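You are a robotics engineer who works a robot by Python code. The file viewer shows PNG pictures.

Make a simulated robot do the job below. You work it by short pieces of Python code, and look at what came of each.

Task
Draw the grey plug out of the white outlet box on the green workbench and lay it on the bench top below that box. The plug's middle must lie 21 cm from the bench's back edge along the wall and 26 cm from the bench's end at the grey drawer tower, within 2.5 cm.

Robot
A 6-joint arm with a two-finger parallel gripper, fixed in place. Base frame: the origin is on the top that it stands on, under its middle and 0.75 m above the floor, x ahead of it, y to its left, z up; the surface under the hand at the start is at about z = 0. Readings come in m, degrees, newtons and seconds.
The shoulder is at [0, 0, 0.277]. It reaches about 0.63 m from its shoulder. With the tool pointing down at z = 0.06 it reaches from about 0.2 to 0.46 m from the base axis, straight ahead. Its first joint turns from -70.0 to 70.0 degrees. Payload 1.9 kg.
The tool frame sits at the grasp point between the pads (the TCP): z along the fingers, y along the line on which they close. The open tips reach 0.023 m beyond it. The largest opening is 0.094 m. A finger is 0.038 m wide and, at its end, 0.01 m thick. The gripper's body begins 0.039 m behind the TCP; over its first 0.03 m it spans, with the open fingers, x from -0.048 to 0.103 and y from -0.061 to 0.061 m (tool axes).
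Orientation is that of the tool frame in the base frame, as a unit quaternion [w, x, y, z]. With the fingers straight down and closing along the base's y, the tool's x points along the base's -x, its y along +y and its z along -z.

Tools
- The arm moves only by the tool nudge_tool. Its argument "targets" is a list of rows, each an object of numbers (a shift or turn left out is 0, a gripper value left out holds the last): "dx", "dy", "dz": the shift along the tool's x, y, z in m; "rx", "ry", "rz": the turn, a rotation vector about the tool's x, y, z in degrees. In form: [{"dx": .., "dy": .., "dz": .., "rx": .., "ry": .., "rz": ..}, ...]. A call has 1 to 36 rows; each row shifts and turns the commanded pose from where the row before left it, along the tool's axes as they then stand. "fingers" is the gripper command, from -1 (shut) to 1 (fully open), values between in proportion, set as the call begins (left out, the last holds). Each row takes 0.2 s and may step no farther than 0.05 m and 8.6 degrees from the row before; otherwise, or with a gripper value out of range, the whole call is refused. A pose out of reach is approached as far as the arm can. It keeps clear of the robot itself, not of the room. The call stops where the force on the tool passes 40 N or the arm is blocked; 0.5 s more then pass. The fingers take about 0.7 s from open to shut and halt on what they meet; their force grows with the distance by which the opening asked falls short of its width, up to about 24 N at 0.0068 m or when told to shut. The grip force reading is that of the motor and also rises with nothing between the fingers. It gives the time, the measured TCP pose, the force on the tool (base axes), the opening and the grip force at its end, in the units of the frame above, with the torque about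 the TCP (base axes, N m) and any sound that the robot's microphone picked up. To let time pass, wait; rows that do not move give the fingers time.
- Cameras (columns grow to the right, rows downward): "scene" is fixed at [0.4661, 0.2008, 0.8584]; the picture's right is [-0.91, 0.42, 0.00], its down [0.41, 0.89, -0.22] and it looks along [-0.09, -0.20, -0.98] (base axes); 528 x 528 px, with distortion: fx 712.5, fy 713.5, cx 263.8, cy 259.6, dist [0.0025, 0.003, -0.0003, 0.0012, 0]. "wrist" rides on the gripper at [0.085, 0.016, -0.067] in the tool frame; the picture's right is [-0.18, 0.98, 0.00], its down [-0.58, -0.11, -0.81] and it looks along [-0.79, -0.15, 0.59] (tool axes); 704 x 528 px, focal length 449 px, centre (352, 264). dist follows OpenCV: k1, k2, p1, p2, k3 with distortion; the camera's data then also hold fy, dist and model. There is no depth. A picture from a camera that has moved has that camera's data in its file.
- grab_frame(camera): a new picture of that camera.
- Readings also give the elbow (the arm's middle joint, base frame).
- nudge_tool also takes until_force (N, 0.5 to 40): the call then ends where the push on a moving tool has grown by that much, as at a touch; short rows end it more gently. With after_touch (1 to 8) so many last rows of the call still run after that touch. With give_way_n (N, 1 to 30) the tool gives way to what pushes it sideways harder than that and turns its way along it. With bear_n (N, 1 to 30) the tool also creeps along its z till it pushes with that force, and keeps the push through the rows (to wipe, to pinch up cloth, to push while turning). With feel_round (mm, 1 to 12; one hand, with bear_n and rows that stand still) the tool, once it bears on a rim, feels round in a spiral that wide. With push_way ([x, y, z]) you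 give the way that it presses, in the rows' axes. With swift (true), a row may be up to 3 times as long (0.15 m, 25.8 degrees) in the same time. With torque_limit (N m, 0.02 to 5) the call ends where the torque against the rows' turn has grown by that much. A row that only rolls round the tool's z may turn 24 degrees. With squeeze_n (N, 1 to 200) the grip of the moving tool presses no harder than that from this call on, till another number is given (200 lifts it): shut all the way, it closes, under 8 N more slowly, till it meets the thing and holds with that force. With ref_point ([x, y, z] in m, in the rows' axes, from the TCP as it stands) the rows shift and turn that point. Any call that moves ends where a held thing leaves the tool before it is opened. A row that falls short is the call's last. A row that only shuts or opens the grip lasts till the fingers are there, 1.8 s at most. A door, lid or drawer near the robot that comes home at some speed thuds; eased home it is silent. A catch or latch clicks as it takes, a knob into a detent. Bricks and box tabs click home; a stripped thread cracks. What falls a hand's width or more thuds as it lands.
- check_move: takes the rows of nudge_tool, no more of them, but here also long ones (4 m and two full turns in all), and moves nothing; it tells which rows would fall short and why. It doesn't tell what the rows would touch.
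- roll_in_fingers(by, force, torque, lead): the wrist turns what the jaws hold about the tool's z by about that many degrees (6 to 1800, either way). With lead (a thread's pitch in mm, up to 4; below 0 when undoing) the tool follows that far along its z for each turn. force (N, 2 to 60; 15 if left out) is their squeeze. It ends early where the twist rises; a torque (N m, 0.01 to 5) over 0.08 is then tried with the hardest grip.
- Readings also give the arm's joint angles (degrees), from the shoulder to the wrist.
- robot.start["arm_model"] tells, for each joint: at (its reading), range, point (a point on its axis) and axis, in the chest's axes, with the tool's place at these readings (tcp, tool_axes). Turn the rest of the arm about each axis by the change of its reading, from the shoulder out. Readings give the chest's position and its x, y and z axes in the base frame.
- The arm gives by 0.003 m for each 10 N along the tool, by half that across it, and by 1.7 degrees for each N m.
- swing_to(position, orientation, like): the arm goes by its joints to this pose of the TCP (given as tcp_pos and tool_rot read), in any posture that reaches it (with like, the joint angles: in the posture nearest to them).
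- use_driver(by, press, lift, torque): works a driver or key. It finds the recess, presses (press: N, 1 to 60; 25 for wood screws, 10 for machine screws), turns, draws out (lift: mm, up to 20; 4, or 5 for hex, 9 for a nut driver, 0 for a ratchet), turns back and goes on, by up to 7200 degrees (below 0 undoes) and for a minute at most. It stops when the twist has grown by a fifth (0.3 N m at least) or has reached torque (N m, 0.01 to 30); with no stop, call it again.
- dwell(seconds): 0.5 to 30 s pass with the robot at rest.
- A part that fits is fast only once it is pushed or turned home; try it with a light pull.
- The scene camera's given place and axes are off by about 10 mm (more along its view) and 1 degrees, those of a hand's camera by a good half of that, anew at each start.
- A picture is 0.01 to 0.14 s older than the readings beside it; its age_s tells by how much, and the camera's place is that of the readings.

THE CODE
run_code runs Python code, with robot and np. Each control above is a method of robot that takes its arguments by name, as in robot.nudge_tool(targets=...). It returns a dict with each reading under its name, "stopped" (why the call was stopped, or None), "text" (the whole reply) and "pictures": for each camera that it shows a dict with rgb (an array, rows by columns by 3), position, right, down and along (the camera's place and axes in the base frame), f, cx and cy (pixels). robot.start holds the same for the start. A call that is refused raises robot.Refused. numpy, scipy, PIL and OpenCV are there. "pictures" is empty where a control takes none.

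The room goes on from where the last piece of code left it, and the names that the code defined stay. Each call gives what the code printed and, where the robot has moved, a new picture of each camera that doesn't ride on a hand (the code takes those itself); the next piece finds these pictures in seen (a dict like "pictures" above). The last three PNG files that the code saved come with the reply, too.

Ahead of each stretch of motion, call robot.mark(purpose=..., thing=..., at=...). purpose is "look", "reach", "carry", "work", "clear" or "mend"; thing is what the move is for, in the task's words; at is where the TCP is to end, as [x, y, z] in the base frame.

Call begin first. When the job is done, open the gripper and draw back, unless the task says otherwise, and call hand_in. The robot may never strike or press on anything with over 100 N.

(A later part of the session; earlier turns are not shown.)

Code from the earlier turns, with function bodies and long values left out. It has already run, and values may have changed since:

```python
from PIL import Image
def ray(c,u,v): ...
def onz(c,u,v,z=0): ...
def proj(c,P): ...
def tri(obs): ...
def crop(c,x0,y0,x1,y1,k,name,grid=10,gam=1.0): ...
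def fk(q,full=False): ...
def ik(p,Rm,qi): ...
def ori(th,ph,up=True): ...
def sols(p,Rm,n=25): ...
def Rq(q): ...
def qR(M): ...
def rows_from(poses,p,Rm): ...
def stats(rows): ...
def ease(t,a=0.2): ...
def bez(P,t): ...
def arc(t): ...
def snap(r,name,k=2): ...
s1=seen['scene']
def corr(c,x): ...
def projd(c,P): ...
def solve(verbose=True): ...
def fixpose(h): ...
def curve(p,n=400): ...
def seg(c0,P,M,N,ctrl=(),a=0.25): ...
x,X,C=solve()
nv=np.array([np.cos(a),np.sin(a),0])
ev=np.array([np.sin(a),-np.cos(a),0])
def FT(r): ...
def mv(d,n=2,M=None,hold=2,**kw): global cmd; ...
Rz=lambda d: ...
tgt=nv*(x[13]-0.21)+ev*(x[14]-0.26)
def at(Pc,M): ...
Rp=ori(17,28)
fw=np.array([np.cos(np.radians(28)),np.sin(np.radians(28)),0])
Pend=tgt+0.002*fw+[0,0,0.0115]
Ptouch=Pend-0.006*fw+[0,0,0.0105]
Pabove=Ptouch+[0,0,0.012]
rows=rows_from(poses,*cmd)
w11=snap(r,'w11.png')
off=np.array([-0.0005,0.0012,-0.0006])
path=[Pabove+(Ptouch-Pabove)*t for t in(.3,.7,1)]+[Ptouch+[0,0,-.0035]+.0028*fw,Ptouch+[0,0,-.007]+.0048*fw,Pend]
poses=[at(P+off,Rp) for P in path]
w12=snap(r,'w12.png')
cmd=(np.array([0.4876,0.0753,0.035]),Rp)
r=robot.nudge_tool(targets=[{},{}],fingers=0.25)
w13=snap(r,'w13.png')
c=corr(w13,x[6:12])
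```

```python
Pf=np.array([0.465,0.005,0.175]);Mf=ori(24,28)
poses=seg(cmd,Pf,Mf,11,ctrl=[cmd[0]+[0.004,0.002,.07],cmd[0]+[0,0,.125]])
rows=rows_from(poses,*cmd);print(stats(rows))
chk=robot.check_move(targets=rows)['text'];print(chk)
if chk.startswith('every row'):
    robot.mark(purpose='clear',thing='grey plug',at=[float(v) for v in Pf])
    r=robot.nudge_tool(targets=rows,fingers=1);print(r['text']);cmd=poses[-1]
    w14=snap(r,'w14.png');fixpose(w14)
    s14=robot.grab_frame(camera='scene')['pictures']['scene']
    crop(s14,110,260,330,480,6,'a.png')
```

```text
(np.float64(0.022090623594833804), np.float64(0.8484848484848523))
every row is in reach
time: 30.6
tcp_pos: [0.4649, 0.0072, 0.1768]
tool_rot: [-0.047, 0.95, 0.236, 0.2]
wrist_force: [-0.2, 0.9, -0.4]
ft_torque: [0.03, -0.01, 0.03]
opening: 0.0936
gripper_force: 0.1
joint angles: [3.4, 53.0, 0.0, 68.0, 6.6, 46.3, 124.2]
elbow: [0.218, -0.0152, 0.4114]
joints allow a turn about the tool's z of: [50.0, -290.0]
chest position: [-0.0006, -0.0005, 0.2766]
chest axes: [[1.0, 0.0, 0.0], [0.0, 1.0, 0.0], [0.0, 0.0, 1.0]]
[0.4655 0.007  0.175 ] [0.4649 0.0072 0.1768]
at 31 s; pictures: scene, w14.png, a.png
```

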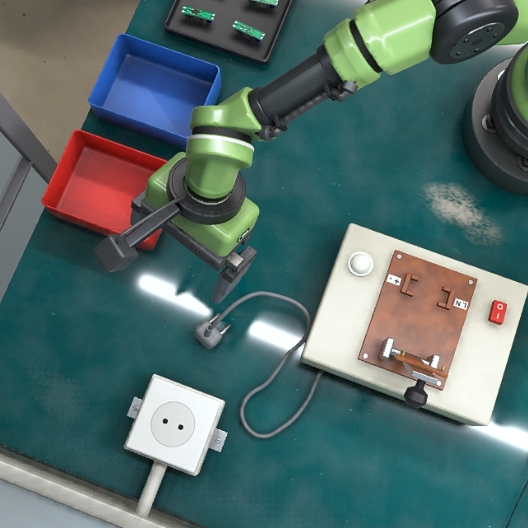

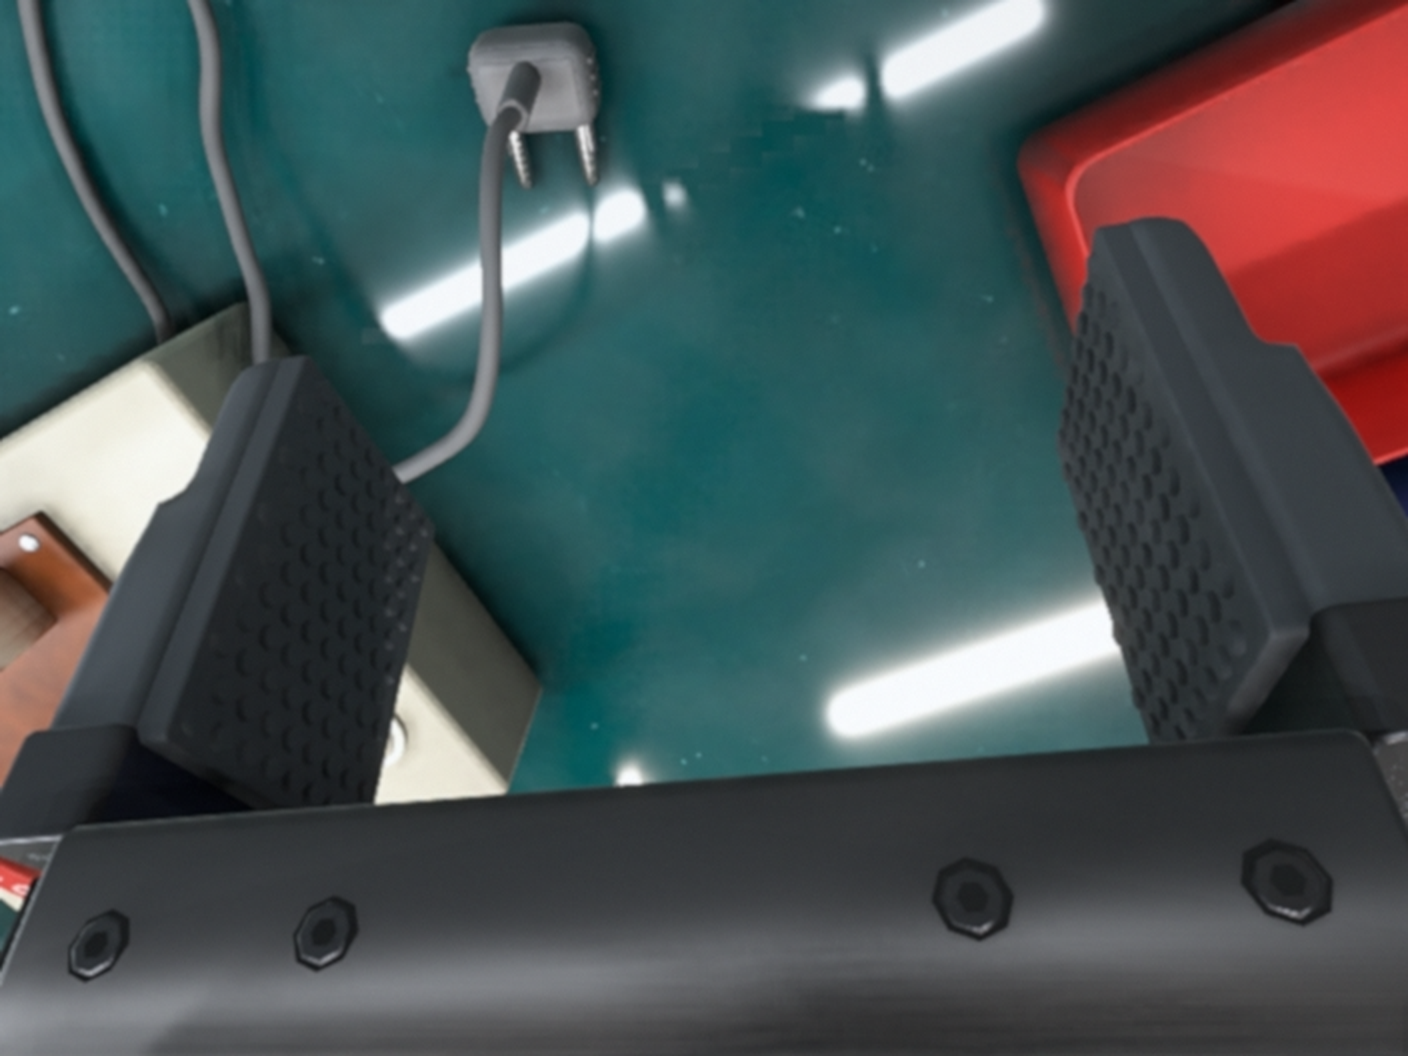

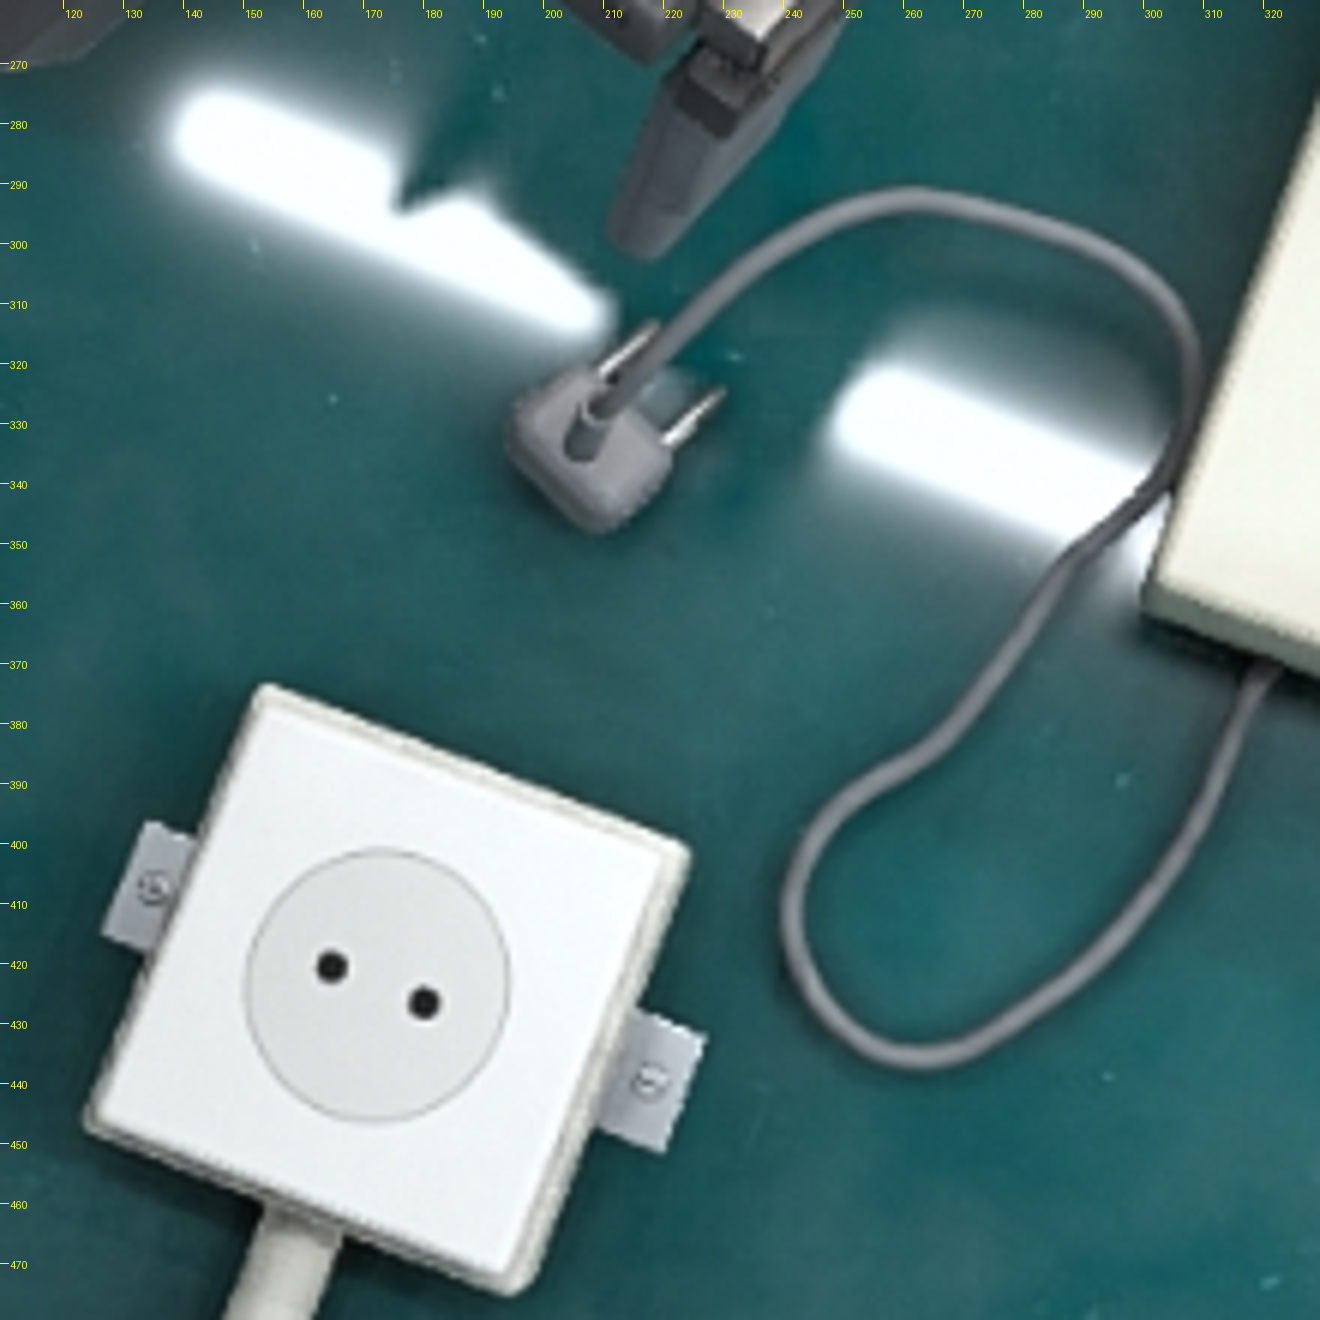

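```python
cs=corr(s14,x[:6]);cw=corr(w14,x[6:12])
for nm,P in(('scene',onz(cs,208.3,335,0.009)),('wrist',onz(cw,268.5,38.5,0.009)),('pins tip mid',onz(cs,224.5,319.5,0.002))):
    print(nm,P,'from back %.3f from end %.3f'%(x[13]-P@nv,x[14]-P@ev))
print('raw scene only',0.604-onz(s14,208.3,335,.009)[:2]@[.7071,.7071],0.536-onz(s14,208.3,335,.009)[:2]@[.7071,-.7071])
s15=robot.grab_frame(camera='scene')['pictures']['scene']
print('plug patch change',np.abs(s15['rgb'][315:350,190:232].astype(int)-seen['scene']['rgb'][315:350,190:232]).mean())
Image.fromarray(np.hstack([s1['rgb'],s15['rgb']])).resize((1584,792),Image.LANCZOS).save('a.png')
```

```text
scene [0.4849 0.0723 0.009 ] from back 0.206 from end 0.257
wrist [0.4861 0.0717 0.009 ] from back 0.206 from end 0.256
pins tip mid [0.4594 0.0621 0.002 ] from back 0.231 from end 0.268
raw scene only 0.2031007822060958 0.251553939272721
plug patch change 0.8179138321995465
at 31 s; pictures: a.png
```

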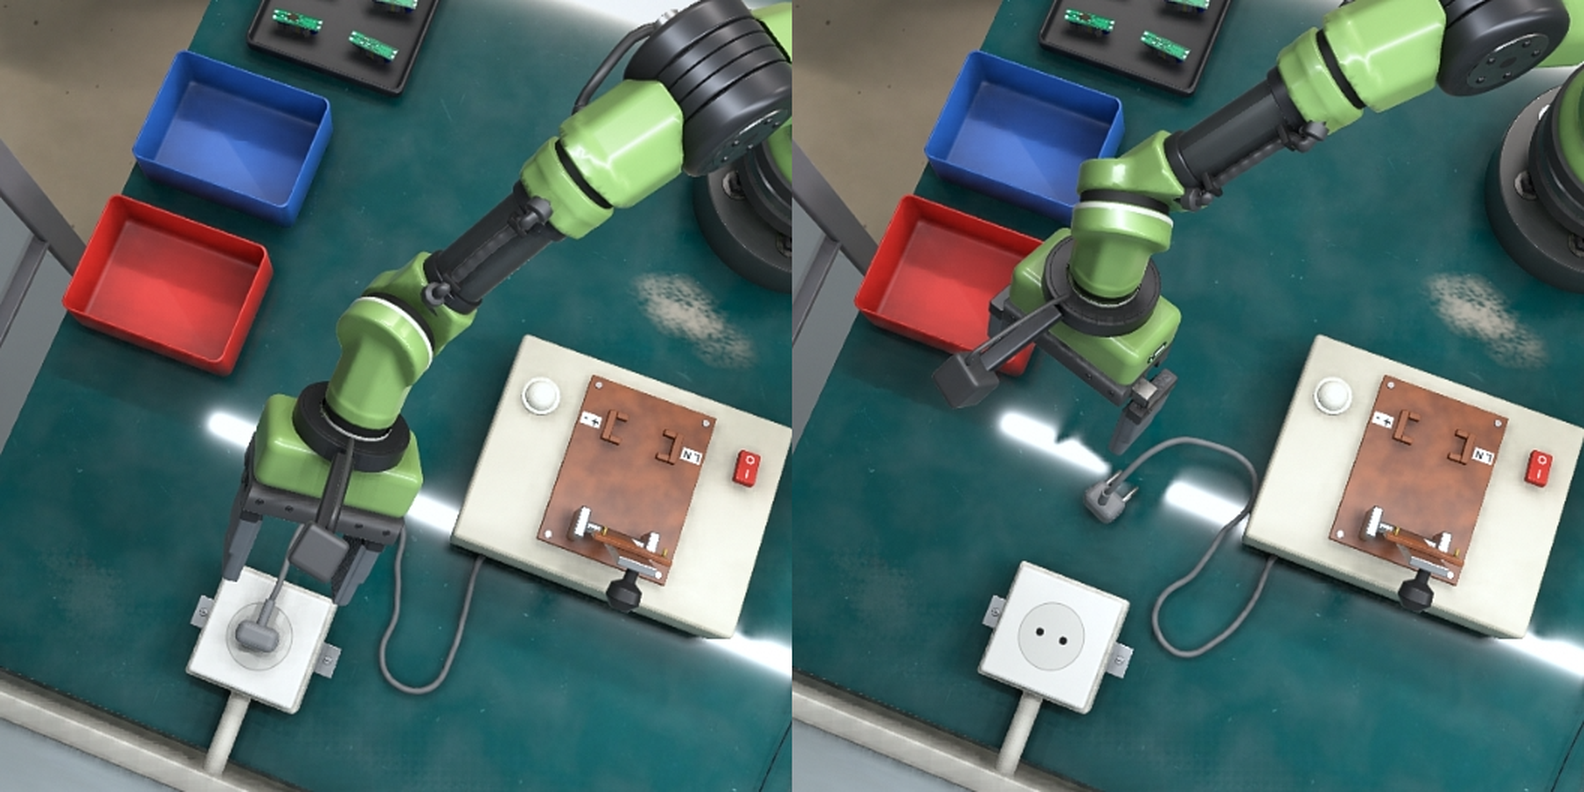

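Request:
hand_in()

```text
Handed in.
```

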